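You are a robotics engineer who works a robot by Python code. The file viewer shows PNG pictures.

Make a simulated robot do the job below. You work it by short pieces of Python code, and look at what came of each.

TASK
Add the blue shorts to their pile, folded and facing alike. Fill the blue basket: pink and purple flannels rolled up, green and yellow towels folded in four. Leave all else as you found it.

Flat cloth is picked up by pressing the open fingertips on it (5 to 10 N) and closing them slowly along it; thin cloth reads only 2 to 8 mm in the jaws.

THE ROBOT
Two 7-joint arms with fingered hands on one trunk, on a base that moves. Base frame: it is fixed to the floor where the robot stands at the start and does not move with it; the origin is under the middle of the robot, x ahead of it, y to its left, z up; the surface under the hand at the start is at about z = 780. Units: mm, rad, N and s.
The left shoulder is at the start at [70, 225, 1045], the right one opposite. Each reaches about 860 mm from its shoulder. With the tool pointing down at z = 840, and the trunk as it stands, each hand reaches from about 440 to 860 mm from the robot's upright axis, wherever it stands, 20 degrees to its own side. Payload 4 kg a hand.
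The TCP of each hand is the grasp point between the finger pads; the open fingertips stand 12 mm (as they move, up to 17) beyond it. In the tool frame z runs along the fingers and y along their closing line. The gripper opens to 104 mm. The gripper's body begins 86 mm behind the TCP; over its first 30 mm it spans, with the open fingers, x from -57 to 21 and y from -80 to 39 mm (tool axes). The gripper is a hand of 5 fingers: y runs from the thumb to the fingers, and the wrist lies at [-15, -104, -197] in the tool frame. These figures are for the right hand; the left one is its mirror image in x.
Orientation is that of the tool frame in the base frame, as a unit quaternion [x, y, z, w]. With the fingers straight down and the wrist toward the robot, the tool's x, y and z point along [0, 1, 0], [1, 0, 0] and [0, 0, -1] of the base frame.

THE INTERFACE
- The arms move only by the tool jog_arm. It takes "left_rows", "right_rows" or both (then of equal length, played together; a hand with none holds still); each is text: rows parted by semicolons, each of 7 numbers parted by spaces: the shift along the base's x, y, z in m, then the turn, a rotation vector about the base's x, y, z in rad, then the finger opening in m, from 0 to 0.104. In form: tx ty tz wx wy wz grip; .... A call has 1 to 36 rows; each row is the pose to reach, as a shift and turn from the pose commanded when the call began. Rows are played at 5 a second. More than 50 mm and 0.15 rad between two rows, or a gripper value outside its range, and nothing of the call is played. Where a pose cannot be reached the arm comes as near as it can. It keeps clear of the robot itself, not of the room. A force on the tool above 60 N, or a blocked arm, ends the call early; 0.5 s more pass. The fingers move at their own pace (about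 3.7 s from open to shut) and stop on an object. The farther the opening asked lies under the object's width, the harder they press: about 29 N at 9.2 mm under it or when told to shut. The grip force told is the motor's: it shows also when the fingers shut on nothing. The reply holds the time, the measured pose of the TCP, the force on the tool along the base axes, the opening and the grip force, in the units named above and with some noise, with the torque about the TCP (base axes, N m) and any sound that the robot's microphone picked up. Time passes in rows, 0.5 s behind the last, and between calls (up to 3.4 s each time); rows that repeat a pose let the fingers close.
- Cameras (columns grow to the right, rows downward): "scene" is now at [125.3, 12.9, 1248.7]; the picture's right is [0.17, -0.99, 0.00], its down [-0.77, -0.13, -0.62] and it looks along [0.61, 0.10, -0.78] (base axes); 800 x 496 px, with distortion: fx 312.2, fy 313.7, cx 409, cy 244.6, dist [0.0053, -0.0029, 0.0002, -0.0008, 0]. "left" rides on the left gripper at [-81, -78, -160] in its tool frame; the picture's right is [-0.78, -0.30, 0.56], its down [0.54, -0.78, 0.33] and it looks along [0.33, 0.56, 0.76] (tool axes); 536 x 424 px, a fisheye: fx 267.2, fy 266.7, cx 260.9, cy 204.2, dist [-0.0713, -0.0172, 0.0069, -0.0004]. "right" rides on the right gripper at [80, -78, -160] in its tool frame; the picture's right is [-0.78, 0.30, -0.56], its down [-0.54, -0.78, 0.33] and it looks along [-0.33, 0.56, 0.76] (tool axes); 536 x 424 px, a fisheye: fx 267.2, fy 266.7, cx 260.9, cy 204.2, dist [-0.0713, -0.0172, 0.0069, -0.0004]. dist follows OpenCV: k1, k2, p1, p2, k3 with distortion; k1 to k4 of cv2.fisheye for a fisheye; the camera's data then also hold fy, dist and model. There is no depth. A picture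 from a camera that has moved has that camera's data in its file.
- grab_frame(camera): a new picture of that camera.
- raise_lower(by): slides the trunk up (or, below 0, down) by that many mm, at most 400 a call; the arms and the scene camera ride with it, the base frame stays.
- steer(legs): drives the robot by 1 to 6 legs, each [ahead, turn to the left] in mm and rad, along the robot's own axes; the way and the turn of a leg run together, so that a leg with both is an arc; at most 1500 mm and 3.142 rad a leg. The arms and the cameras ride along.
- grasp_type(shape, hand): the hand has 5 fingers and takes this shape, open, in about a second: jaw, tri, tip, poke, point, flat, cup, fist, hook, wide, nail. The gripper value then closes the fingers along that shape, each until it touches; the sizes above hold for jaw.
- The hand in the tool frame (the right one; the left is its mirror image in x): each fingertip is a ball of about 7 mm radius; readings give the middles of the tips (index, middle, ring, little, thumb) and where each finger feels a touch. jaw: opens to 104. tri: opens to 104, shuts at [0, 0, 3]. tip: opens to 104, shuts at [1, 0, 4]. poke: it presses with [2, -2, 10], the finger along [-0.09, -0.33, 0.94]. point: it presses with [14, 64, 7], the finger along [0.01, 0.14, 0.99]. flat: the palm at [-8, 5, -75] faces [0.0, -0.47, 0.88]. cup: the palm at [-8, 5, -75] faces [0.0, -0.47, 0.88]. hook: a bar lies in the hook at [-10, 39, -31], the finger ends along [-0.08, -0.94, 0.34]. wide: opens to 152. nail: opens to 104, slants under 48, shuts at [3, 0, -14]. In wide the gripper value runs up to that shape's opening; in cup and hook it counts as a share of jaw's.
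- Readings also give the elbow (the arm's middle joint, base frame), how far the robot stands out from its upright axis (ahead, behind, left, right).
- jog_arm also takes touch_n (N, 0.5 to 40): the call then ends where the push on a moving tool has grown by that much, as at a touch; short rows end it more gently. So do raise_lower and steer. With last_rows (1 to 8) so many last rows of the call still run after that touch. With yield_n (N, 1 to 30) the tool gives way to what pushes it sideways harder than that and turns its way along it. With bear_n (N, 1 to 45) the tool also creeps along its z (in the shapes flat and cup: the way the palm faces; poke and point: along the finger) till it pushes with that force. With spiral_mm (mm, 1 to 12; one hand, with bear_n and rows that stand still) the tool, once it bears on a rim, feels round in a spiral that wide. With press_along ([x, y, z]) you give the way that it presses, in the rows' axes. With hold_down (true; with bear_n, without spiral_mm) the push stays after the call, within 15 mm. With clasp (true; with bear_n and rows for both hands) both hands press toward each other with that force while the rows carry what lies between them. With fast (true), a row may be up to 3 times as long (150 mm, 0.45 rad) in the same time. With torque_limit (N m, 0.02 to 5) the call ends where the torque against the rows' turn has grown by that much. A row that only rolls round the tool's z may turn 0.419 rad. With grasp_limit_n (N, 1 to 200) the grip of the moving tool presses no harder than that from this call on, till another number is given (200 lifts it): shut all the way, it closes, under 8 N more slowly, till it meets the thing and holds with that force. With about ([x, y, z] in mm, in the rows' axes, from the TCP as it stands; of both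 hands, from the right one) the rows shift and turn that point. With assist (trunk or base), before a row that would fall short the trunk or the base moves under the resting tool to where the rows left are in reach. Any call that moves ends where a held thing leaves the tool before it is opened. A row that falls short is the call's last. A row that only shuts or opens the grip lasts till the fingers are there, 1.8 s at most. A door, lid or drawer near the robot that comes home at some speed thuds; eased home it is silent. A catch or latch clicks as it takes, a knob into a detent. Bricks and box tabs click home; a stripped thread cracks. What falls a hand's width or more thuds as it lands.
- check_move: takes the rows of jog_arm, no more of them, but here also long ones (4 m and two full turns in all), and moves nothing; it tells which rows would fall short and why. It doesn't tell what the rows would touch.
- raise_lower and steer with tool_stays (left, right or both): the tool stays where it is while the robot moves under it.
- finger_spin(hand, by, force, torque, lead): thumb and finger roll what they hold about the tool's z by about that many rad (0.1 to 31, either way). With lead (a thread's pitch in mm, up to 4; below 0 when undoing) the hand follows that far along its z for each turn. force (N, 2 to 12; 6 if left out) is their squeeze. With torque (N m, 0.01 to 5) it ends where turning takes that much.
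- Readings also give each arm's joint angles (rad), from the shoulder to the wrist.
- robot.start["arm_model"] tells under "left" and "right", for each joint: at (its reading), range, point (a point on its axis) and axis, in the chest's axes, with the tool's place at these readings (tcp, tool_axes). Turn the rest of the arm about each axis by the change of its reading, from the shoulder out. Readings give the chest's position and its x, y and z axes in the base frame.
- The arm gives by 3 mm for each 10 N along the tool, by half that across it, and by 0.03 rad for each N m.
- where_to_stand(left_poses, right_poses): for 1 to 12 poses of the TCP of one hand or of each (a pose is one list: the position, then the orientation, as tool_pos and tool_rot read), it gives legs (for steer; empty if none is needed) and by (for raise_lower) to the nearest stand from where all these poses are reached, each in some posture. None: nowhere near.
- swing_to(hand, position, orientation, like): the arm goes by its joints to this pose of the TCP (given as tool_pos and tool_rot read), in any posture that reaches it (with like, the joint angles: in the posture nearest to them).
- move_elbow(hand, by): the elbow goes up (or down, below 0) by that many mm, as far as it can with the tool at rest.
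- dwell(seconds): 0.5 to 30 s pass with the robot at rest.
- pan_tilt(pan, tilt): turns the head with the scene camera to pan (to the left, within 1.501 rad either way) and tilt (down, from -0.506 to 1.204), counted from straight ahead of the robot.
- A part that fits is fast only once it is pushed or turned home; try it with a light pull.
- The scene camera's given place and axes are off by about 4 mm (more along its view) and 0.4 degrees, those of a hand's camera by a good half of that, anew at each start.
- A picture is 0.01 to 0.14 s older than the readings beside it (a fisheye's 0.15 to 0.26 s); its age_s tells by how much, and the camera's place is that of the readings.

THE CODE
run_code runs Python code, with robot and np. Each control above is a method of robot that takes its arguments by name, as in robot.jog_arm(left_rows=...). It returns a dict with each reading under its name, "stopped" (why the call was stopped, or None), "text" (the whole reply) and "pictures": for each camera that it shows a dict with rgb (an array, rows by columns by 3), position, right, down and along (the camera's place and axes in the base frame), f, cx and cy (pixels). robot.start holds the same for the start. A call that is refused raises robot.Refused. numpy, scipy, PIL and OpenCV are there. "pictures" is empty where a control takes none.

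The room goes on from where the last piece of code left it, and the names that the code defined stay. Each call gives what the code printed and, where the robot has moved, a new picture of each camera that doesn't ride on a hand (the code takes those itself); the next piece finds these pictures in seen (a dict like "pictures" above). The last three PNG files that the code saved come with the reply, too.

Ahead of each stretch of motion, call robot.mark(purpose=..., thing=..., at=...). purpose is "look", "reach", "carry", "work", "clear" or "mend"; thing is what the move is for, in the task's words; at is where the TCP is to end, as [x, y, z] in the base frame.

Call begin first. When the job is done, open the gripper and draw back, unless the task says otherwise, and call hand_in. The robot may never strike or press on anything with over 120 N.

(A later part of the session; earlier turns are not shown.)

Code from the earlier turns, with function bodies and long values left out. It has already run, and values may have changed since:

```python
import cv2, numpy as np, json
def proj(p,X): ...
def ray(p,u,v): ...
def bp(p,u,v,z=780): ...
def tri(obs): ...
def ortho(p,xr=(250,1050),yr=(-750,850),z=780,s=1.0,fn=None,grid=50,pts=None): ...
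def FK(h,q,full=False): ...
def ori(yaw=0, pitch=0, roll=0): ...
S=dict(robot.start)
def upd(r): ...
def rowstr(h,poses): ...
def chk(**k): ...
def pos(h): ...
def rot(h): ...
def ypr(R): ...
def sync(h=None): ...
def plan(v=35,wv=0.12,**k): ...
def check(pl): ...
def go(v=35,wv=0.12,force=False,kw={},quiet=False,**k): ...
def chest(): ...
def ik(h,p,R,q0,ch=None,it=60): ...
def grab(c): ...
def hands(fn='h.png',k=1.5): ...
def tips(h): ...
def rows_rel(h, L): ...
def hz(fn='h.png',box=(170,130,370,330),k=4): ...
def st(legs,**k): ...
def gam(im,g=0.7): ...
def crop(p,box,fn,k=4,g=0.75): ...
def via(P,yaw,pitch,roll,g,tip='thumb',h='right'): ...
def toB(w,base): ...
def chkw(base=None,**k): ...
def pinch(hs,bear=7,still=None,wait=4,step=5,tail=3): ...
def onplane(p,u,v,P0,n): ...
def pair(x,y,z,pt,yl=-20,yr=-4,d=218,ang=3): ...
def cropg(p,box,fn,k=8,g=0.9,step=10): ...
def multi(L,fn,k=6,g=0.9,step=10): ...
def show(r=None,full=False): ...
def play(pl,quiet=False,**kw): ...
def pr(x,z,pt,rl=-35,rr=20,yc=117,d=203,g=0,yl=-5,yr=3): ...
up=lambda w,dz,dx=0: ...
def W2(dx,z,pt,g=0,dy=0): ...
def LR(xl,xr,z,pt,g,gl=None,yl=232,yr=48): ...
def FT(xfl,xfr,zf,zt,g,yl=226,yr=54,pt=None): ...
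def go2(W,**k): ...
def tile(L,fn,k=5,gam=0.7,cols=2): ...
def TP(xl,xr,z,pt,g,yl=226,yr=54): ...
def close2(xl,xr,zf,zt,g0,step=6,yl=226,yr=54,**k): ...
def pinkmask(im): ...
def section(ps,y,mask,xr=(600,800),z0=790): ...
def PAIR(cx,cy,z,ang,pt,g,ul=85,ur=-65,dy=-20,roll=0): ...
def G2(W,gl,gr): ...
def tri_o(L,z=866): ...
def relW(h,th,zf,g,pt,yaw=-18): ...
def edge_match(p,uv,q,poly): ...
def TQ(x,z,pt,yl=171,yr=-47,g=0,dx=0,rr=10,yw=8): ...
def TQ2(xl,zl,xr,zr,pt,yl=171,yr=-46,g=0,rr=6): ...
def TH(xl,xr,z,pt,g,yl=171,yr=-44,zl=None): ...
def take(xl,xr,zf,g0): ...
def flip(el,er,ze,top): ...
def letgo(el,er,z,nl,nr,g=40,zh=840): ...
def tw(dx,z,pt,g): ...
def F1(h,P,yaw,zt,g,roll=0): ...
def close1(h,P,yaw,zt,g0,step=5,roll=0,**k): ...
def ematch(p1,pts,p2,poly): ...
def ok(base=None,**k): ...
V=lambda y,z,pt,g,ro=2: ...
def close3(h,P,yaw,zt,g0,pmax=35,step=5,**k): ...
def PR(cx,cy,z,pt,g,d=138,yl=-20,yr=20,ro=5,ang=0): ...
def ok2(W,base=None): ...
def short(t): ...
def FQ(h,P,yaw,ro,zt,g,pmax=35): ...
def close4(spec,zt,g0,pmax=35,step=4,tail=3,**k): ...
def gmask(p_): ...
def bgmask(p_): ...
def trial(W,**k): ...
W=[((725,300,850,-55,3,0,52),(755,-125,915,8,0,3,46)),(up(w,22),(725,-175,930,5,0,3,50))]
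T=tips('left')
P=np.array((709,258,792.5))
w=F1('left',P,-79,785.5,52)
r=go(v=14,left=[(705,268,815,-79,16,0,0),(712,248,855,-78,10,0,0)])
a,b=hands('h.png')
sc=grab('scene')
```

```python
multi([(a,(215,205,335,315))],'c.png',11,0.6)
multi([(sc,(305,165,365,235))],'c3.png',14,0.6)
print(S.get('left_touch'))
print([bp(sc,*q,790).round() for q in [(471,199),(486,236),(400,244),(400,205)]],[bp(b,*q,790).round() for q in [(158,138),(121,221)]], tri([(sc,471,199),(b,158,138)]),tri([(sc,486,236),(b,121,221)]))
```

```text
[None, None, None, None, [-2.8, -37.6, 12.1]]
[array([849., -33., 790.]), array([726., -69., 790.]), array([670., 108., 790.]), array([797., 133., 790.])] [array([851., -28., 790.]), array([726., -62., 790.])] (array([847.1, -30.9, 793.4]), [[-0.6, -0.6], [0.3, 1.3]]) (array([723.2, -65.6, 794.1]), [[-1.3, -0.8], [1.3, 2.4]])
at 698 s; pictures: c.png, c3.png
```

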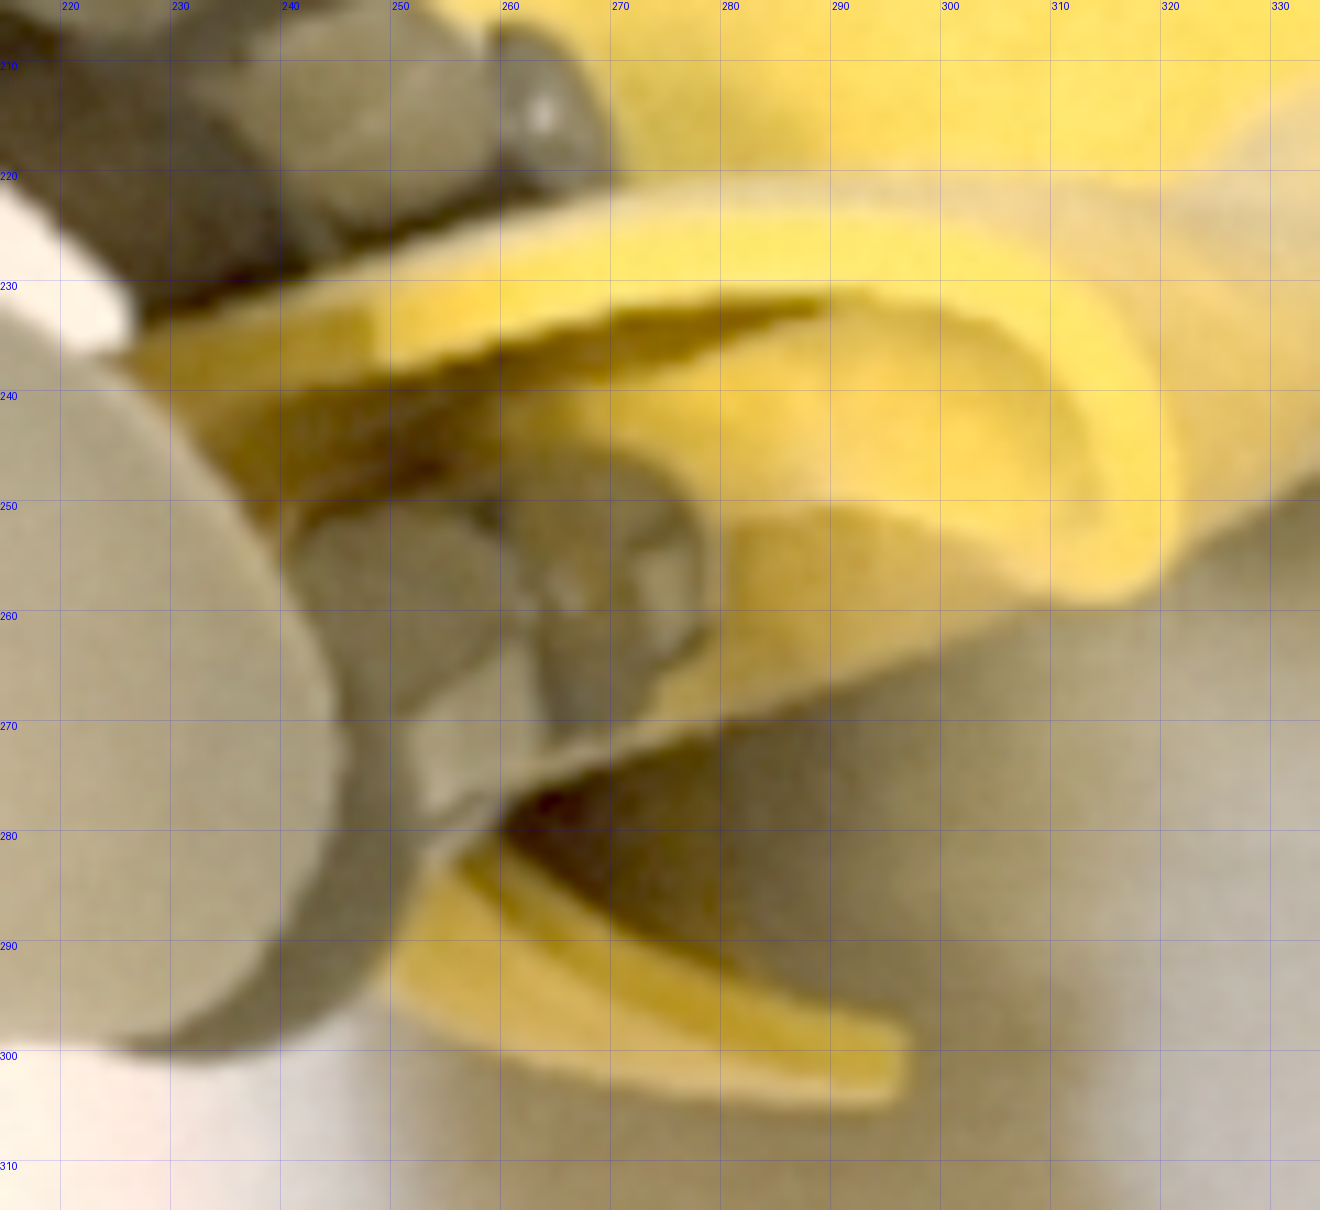

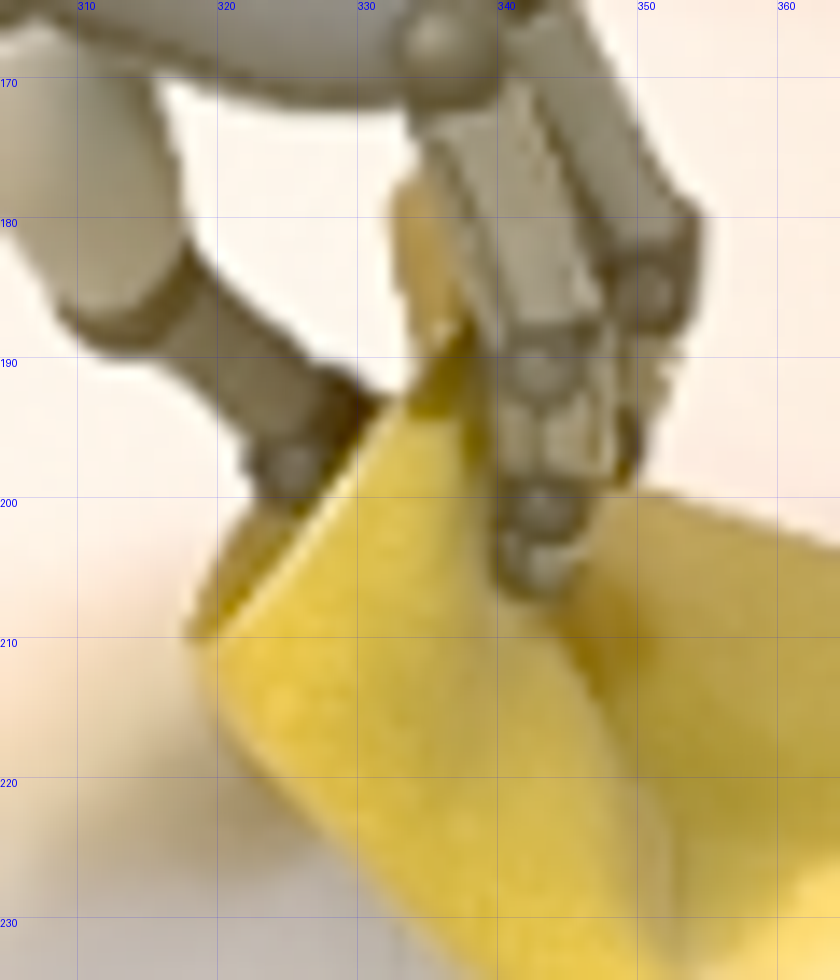

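```python
robot.mark(purpose='work',thing='yellow towel',at=[738,140,912])
r=go(v=18,left=[(720,210,892,-77,4,0,0),(738,140,912,-76,-3,0,0)])
a,b=hands('h.png'); sc=grab('scene')
multi([(a,(170,170,400,400))],'c.png',5,0.7)
multi([(sc,(330,150,505,270))],'c3.png',8,0.8)
```

```text
left [738.2, 140.7, 912.6] ypr [-76.0, -3.0, 0.0] w 2.5 gf 29.3 F [-0.8, 2.1, 1.5] elb [446.0, 359.0, 1091.0] q [1.71, 0.41, -1.63, 0.96, 2.13, -1.26, -0.91]
right [725.5, -174.4, 930.0] ypr [5.0, -0.0, 3.0] w 48.7 gf 0.1 F [0.1, -1.5, 1.1] elb [408.0, -425.0, 1182.0] q [2.18, 0.76, -2.18, 1.71, 1.46, -0.91, 1.01]
t 700.7 base [93.5, -6.2, 0.073] chest z 1049.2
at 701 s; pictures: scene, h.png, c.png, c3.png
```

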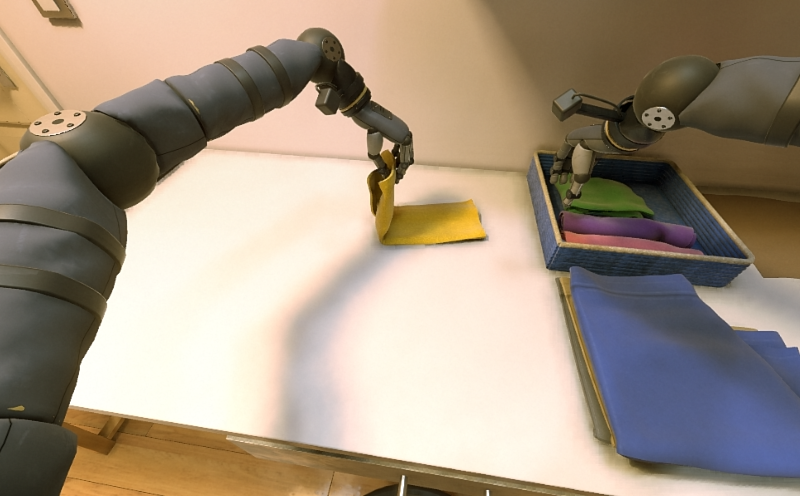

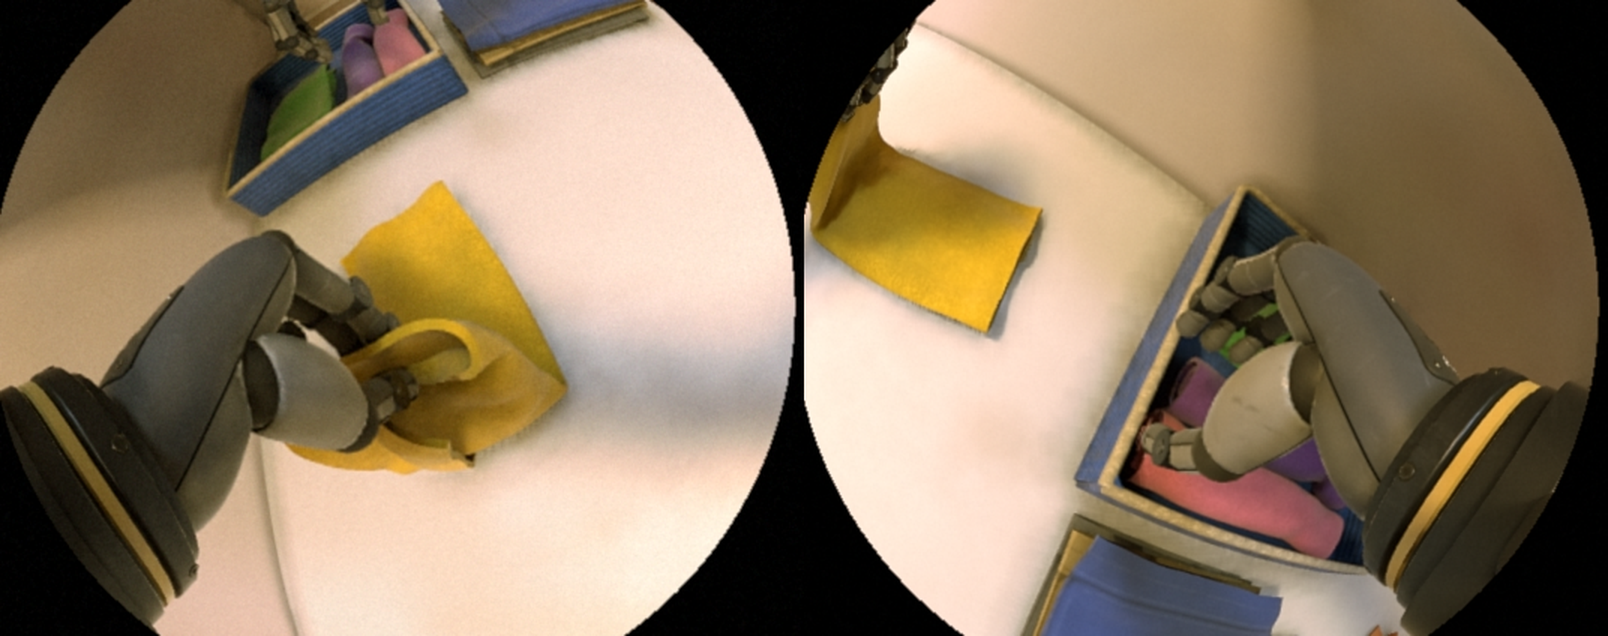

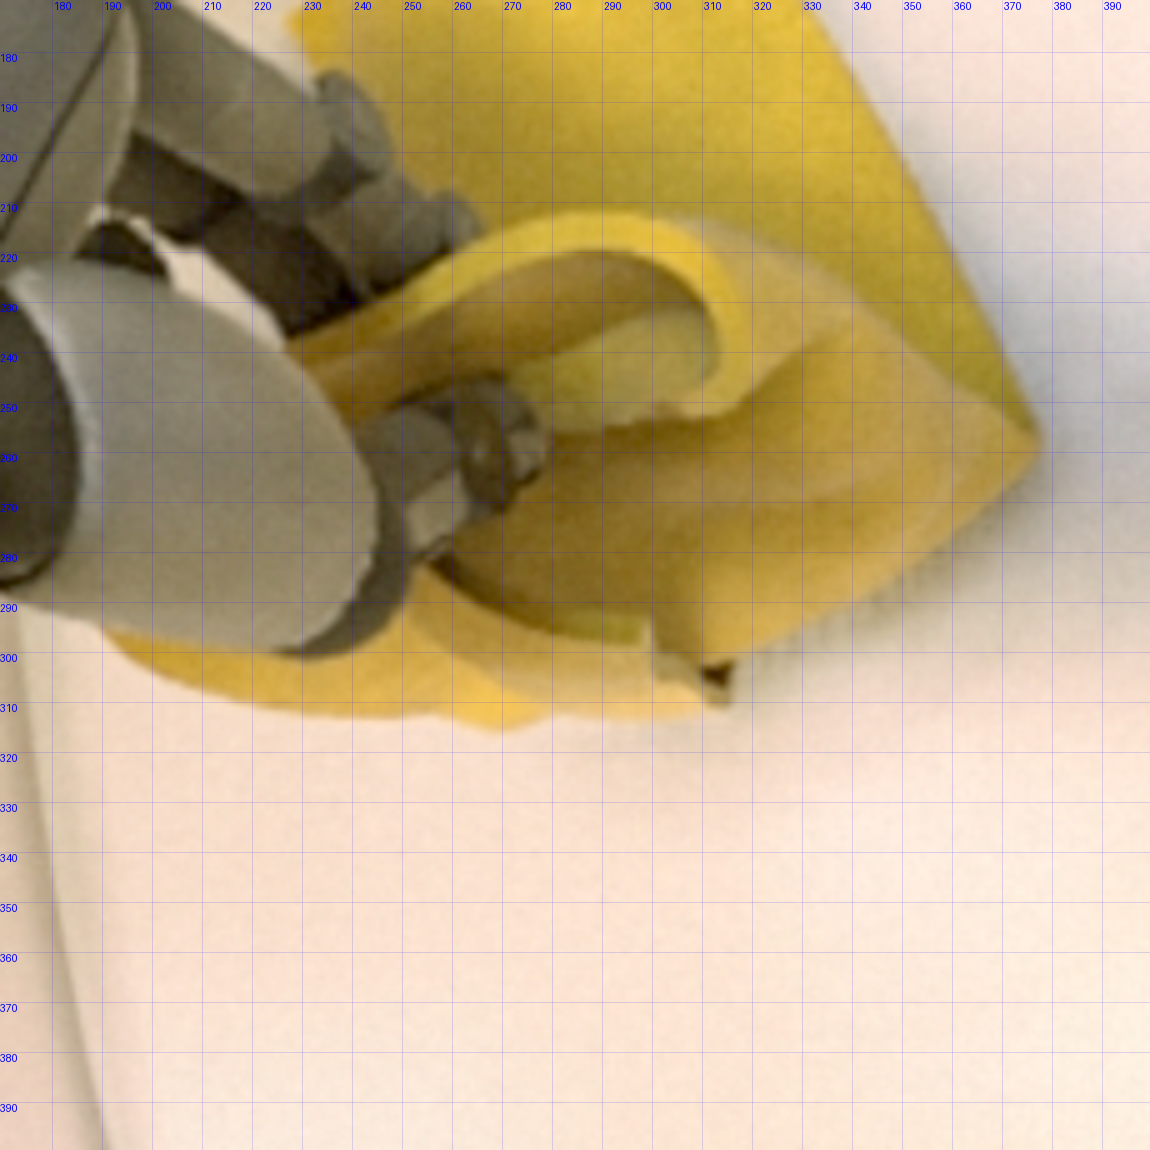

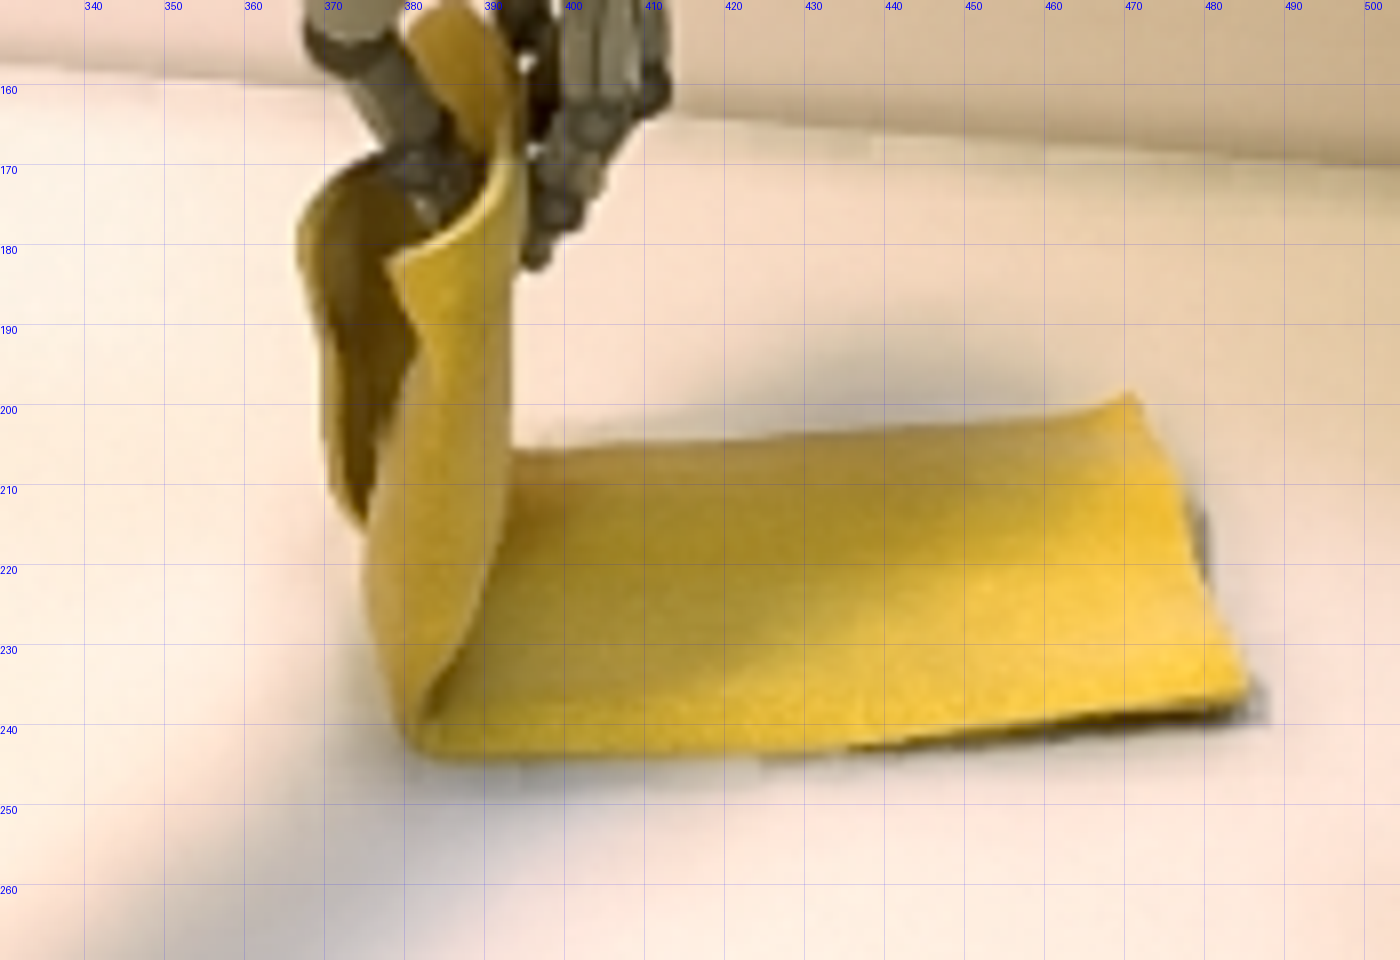

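```python
robot.mark(purpose='work',thing='yellow towel',at=[776,-8,828])
r=go(v=18,left=[(760,55,897,-76,-10,0,0),(773,5,860,-76,-14,0,0),(776,-8,829,-76,-16,0,0)])
a,b=hands('h.png'); sc=grab('scene')
multi([(a,(170,170,420,424)),(b,(20,60,220,260))],'c.png',4,0.7)
ortho(sc,(620,900),(-130,220),798,3.5,'o.png')
```

```text
CHECK: left hand would fall short: row 9, 10, 11 (row 9: joint 4 at its end (1 is at the shoulder); short by 15.0 mm and 0.017 rad; no clear posture reaches the last pose from here; it does with the base 100.0 mm ahead and 0.0 to the left; it does with the tool turned by [0.122, -0.489, -0.14] rad about the base axes; with assist the robot looks for a place from which the rows are in reach)
Traceback (most recent call last):
  File "code272", line 2, in <module>
    r=go(v=18,left=[(760,55,897,-76,-10,0,0),(773,5,860,-76,-14,0,0),(776,-8,829,-76,-16,0,0)])
  File "code5", line 67, in go
    if not force: raise RuntimeError('not reachable')
                  ^^^^^^^^^^^^^^^^^^^^^^^^^^^^^^^^^^^
RuntimeError: not reachable
at 701 s; pictures: scene
```

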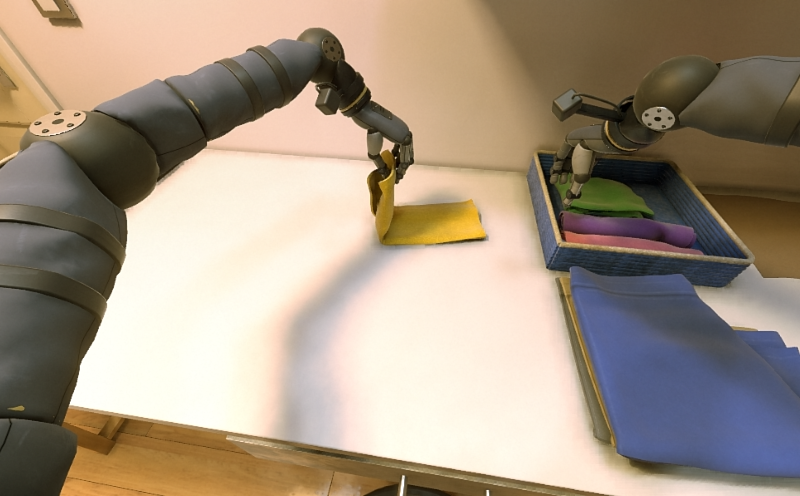

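```python
for pt,ro in [(-16,10),(-10,8),(-10,12),(-6,8),(-6,12),(-12,15)]:
    print(pt,ro,ok(left=[(760,55,897,-76,pt*.6,ro*.5,0),(773,5,860,-76,pt*.9,ro*.8,0),(776,-8,829,-76,pt,ro,0),via((786,-45,818),-76,-2,ro,34,h='left')])[:120])
```

```text
-16 10 OK
-10 8 OK
-10 12 OK
-6 8 OK
-6 12 OK
-12 15 OK
at 701 s; pictures: scene
```

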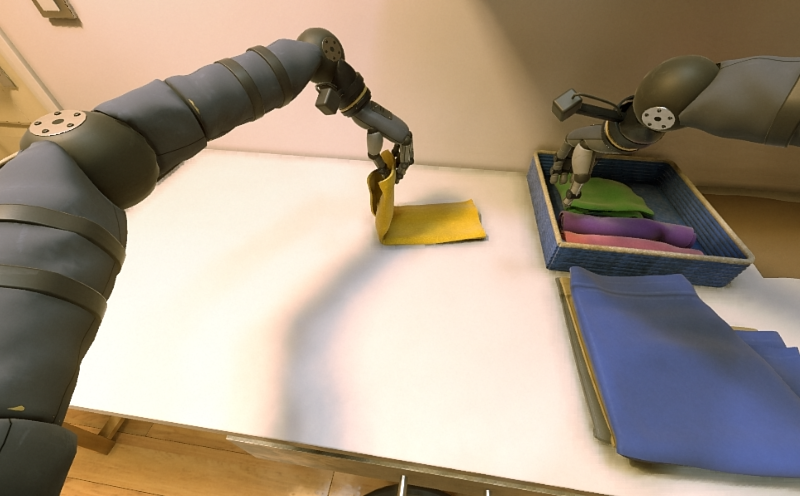

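```python
robot.mark(purpose='work',thing='yellow towel',at=[777,-8,829])
r=go(v=18,left=[(760,55,897,-76,-8,4,0),(773,5,860,-76,-12,7,0),(777,-8,829,-76,-13,8,0)])
a,b=hands('h.png'); sc=grab('scene')
multi([(a,(170,170,420,424)),(b,(20,60,220,260))],'c.png',4,0.7)
ortho(sc,(620,900),(-130,220),798,3.5,'o.png')
```

```text
left [776.4, -8.6, 829.0] ypr [-76.0, -13.0, 8.0] w 2.2 gf 28.8 F [0.3, 1.7, 0.9] elb [476.0, 191.0, 1057.0] q [1.61, -0.12, -1.74, 0.52, 1.97, -1.14, -0.89]
right [725.4, -174.8, 930.0] ypr [5.0, -0.0, 3.0] w 48.7 gf 0.0 F [0.4, -1.7, 0.4] elb [408.0, -425.0, 1181.0] q [2.18, 0.76, -2.18, 1.71, 1.46, -0.92, 1.0]
t 704.2 base [93.5, -6.2, 0.073] chest z 1047.4
at 704 s; pictures: scene, h.png, c.png, o.png
```

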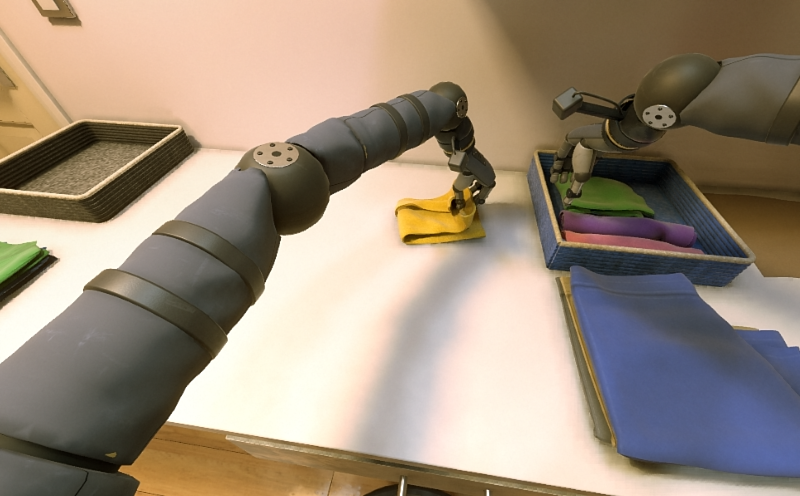

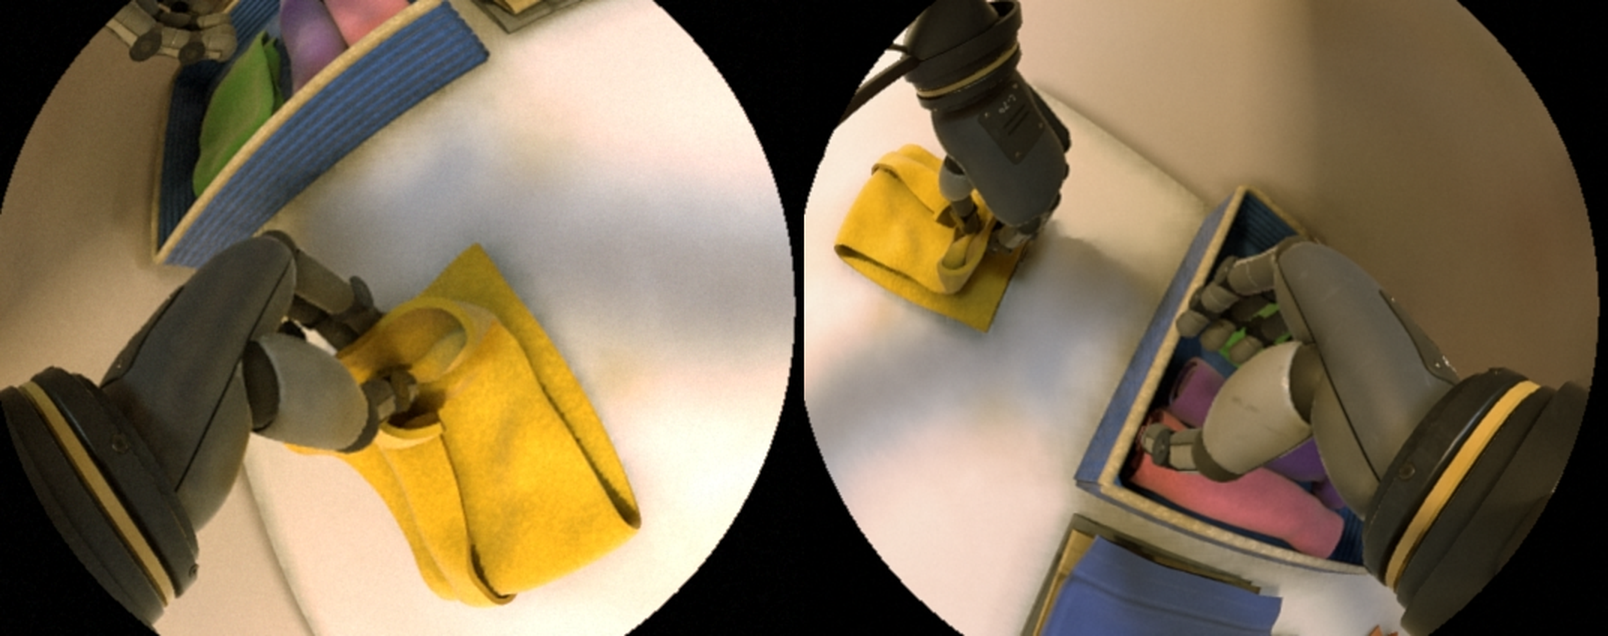

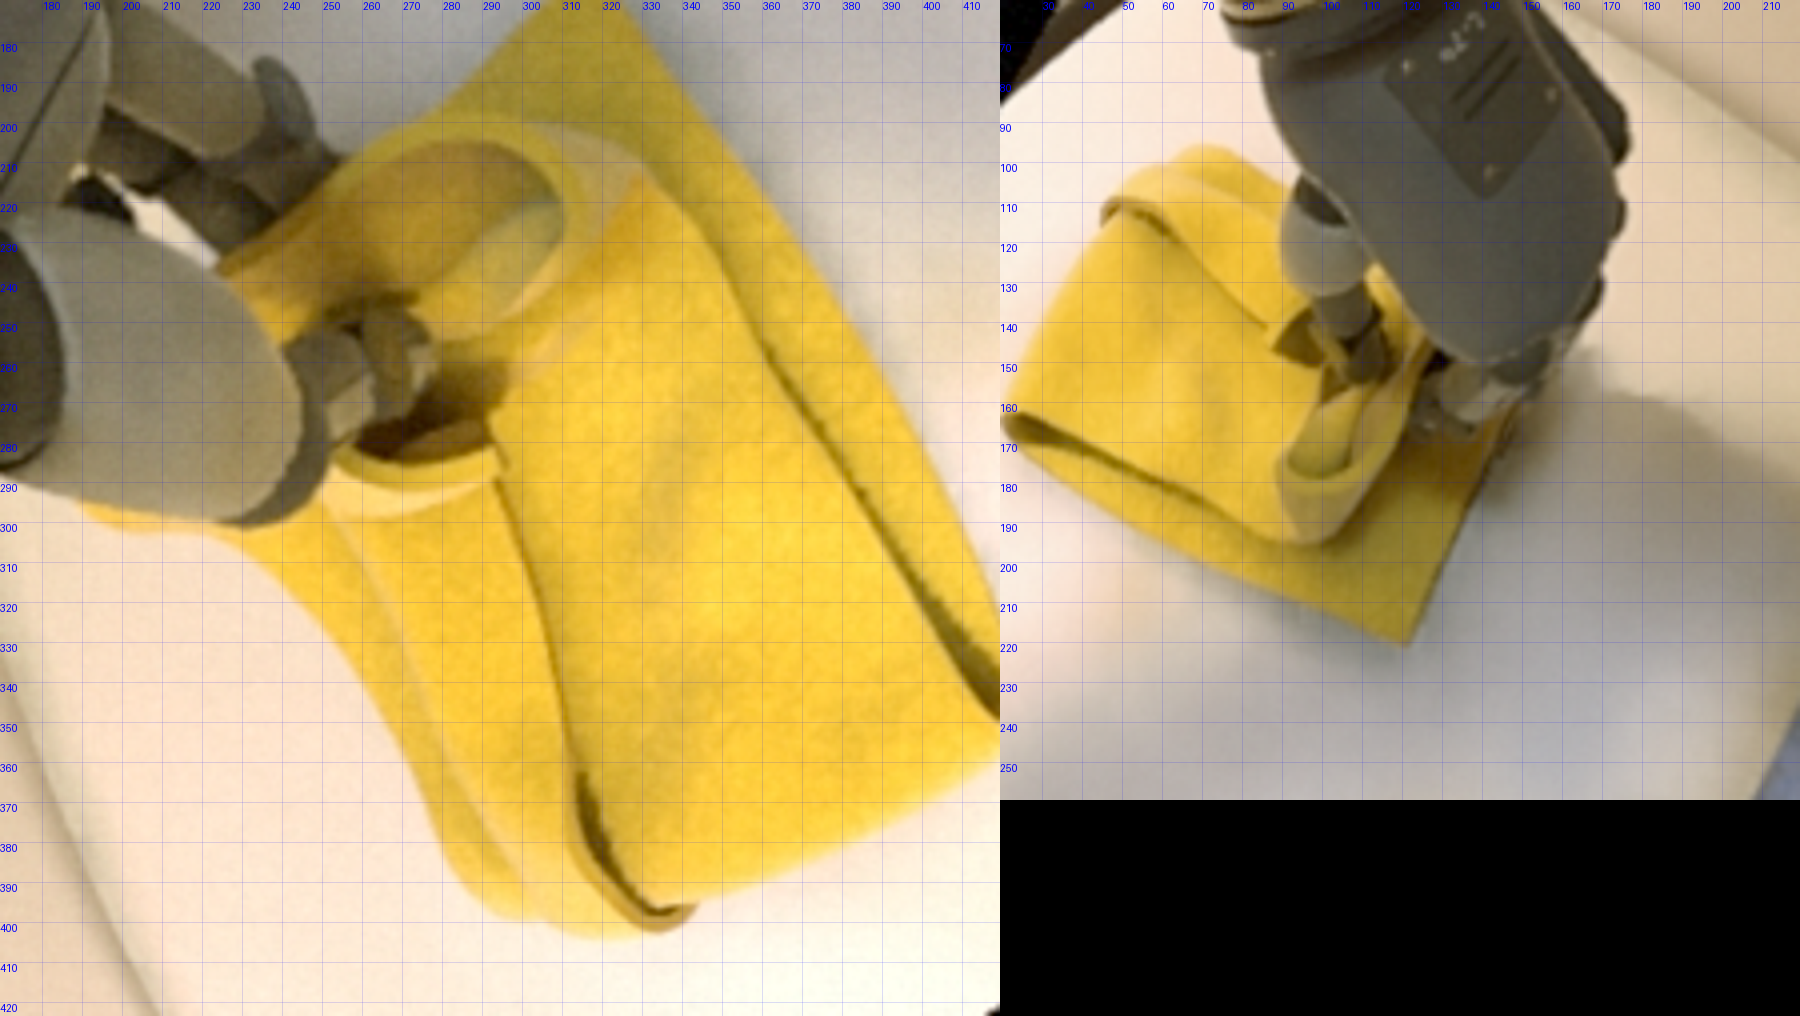

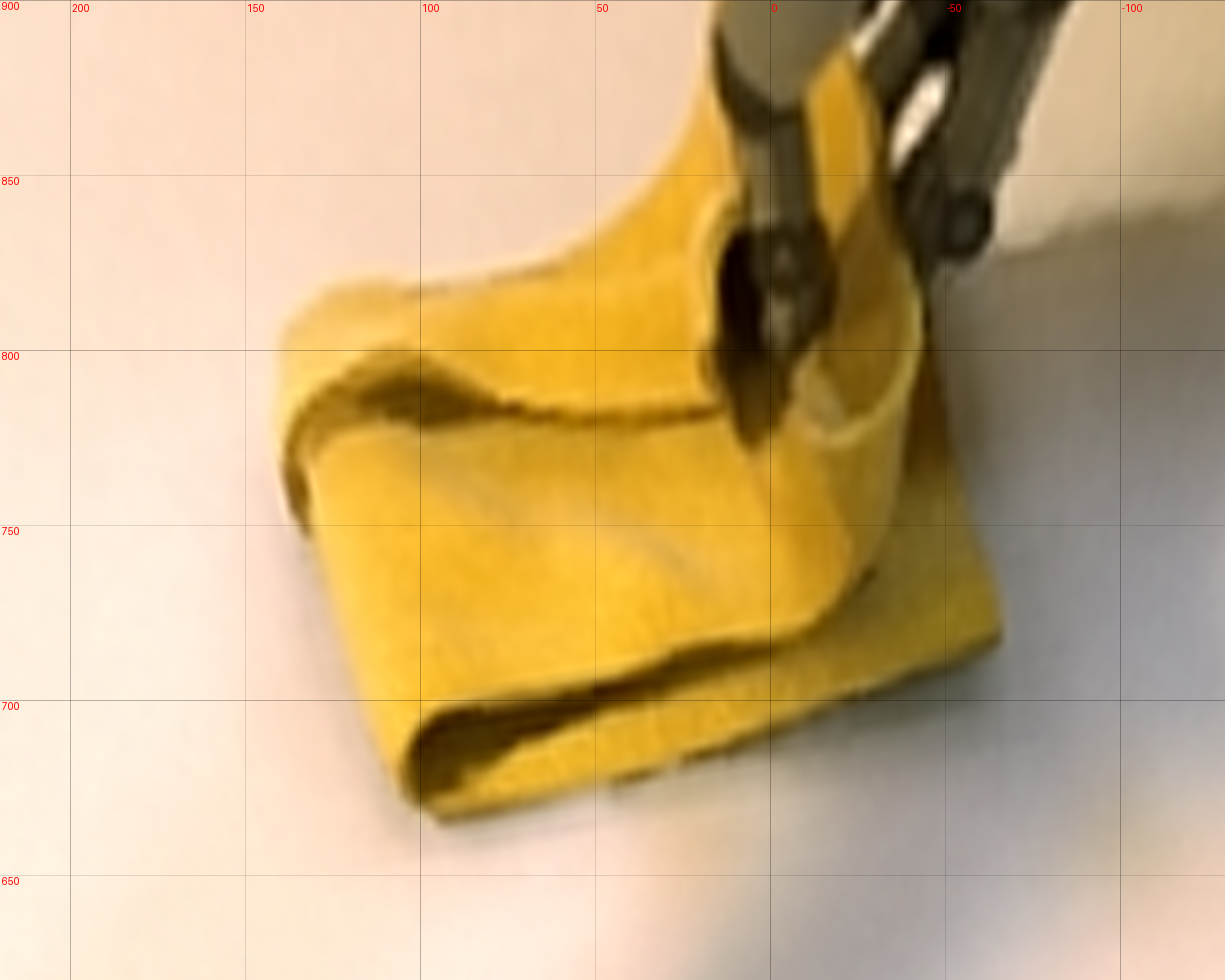

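```python
robot.mark(purpose='mend',thing='yellow towel',at=[703,276,812])
r=go(v=24,left=[(772,8,862,-76,-11,7,0),(758,60,898,-76,-7,4,0),(736,145,912,-76,0,0,0),(716,218,888,-77,8,0,0),(706,260,846,-78,15,0,0),(702,278,812,-79,19,0,0)])
a,b=hands('h.png'); sc=grab('scene')
ortho(sc,(560,900),(-130,400),790,2.5,'o.png')
```

```text
left [702.3, 278.5, 811.1] ypr [-79.0, 19.0, -0.0] w 1.2 gf 29.2 F [-0.5, -0.1, -0.5] elb [376.0, 454.0, 989.0] q [1.31, 0.76, -1.35, 0.95, 2.37, -1.28, -1.46]
right [725.6, -174.9, 929.8] ypr [5.0, -0.0, 3.0] w 48.7 gf 0.1 F [0.0, -1.7, 1.1] elb [408.0, -425.0, 1181.0] q [2.18, 0.76, -2.18, 1.71, 1.46, -0.91, 1.0]
t 708.0 base [93.5, -6.2, 0.073] chest z 1048.5
at 708 s; pictures: scene, h.png, o.png
```

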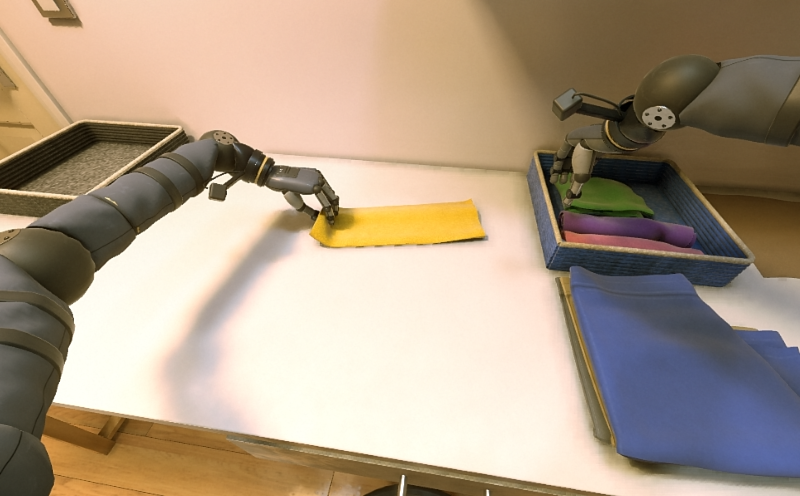

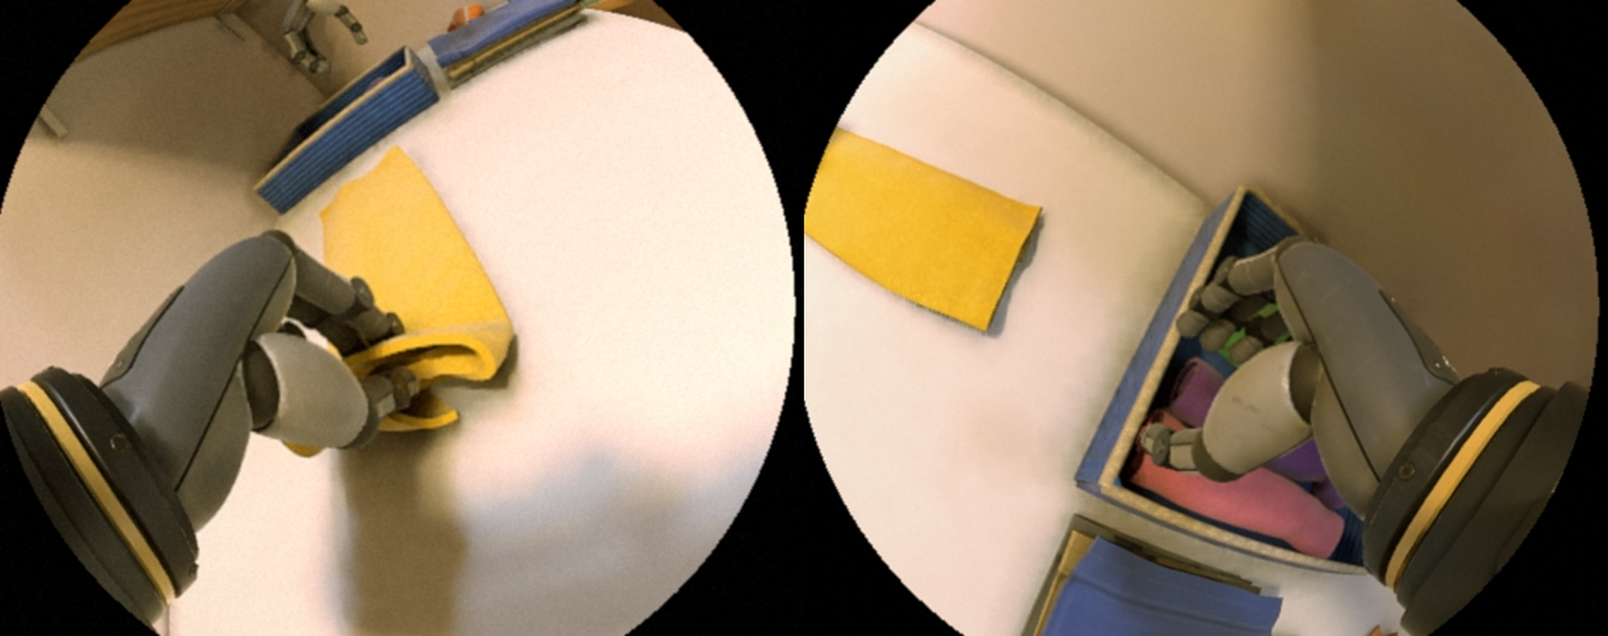

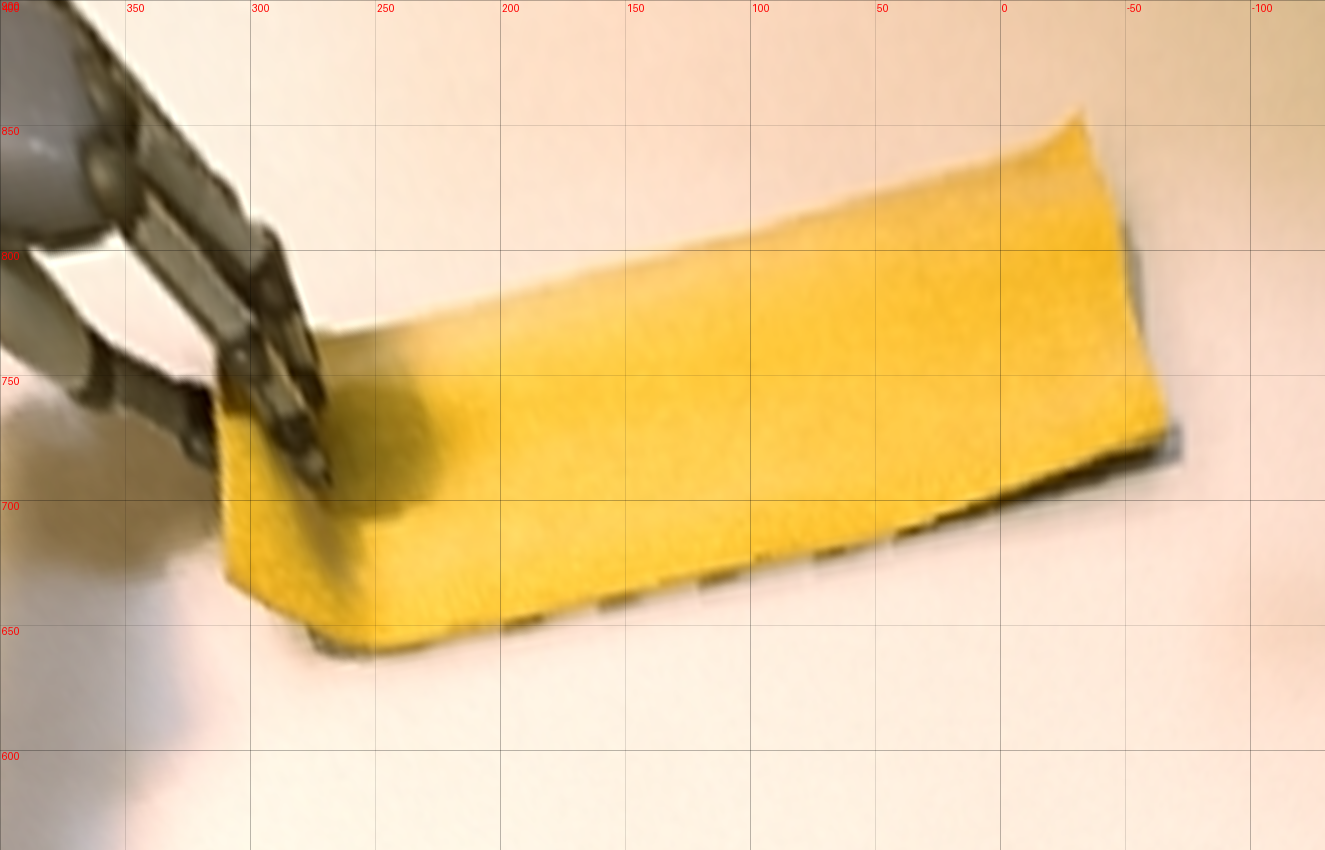

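```python
spec={'left':((679,256,792.5),9,0),'right':((747,-7,792.5),16,0)}
wl=FQ('left',*spec['left'],786,43); wr=FQ('right',*spec['right'],786,43)
robot.mark(purpose='mend',thing='yellow towel',at=list(np.round(wl[:3])))
r=go(v=[5,8],wv=0.1,left=[via((705,268,808),-79,12,0,30,'mid','left'),via((704,274,808),-79,7,0,58,'mid','left')])
W=[((690,310,842,-62,5,0,56),(722,-135,915,8,2,2,46)),((662,275,852,-20,6,0,46),(718,-50,865,14,5,0,43)),(up(wl,26),up(wr,26))]
print(trial(W))
if not r['stopped']: r=go2(W,v=24,wv=0.13)
a,b=hands('h.png'); sc=grab('scene')
T=np.vstack([tips('left'),tips('right')]); print(T)
ortho(a,(580,880),(120,380),788,3,'o.png',pts=[t[:2] for t in T]);ortho(b,(620,900),(-120,140),788,3,'o2.png',pts=[t[:2] for t in T])
```

```text
left [694.4, 309.3, 808.0] ypr [-79.0, 7.0, 0.0] w 53.6 gf 0.0 F [-0.3, 0.3, 0.2] elb [376.0, 459.0, 1008.0] q [1.4, 0.78, -1.42, 0.99, 2.2, -1.32, -1.37]
right [725.4, -174.8, 930.0] ypr [5.0, -0.0, 3.0] w 48.7 gf 0.1 F [-0.2, -1.8, 1.1] elb [408.0, -425.0, 1181.0] q [2.18, 0.76, -2.18, 1.71, 1.46, -0.91, 1.0]
t 709.5 base [93.5, -6.2, 0.073] chest z 1048.5
OK
left [650.8, 248.1, 818.9] ypr [9.0, 6.0, -0.0] w 42.8 gf 0.0 F [0.2, 0.4, 1.5] elb [342.0, 490.0, 1052.0] q [1.61, 0.92, -1.76, 2.0, 0.78, -1.18, 1.38]
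right [718.1, -12.5, 818.5] ypr [16.0, 6.0, -0.0] w 43.1 gf 0.0 F [0.1, -1.7, 1.1] elb [486.0, -317.0, 1137.0] q [1.9, 0.4, -2.15, 1.7, 0.97, -0.81, 1.46]
t 712.4 base [93.5, -6.2, 0.073] chest z 1047.8
[[681. 247. 818.]
 [678. 263. 818.]
 [676. 279. 822.]
 [674. 296. 834.]
 [621. 243. 813.]
 [743.   1. 818.]
 [750. -15. 818.]
 [754. -32. 820.]
 [760. -45. 834.]
 [691. -20. 813.]]
at 712 s; pictures: scene, h.png, o.png, o2.png
```

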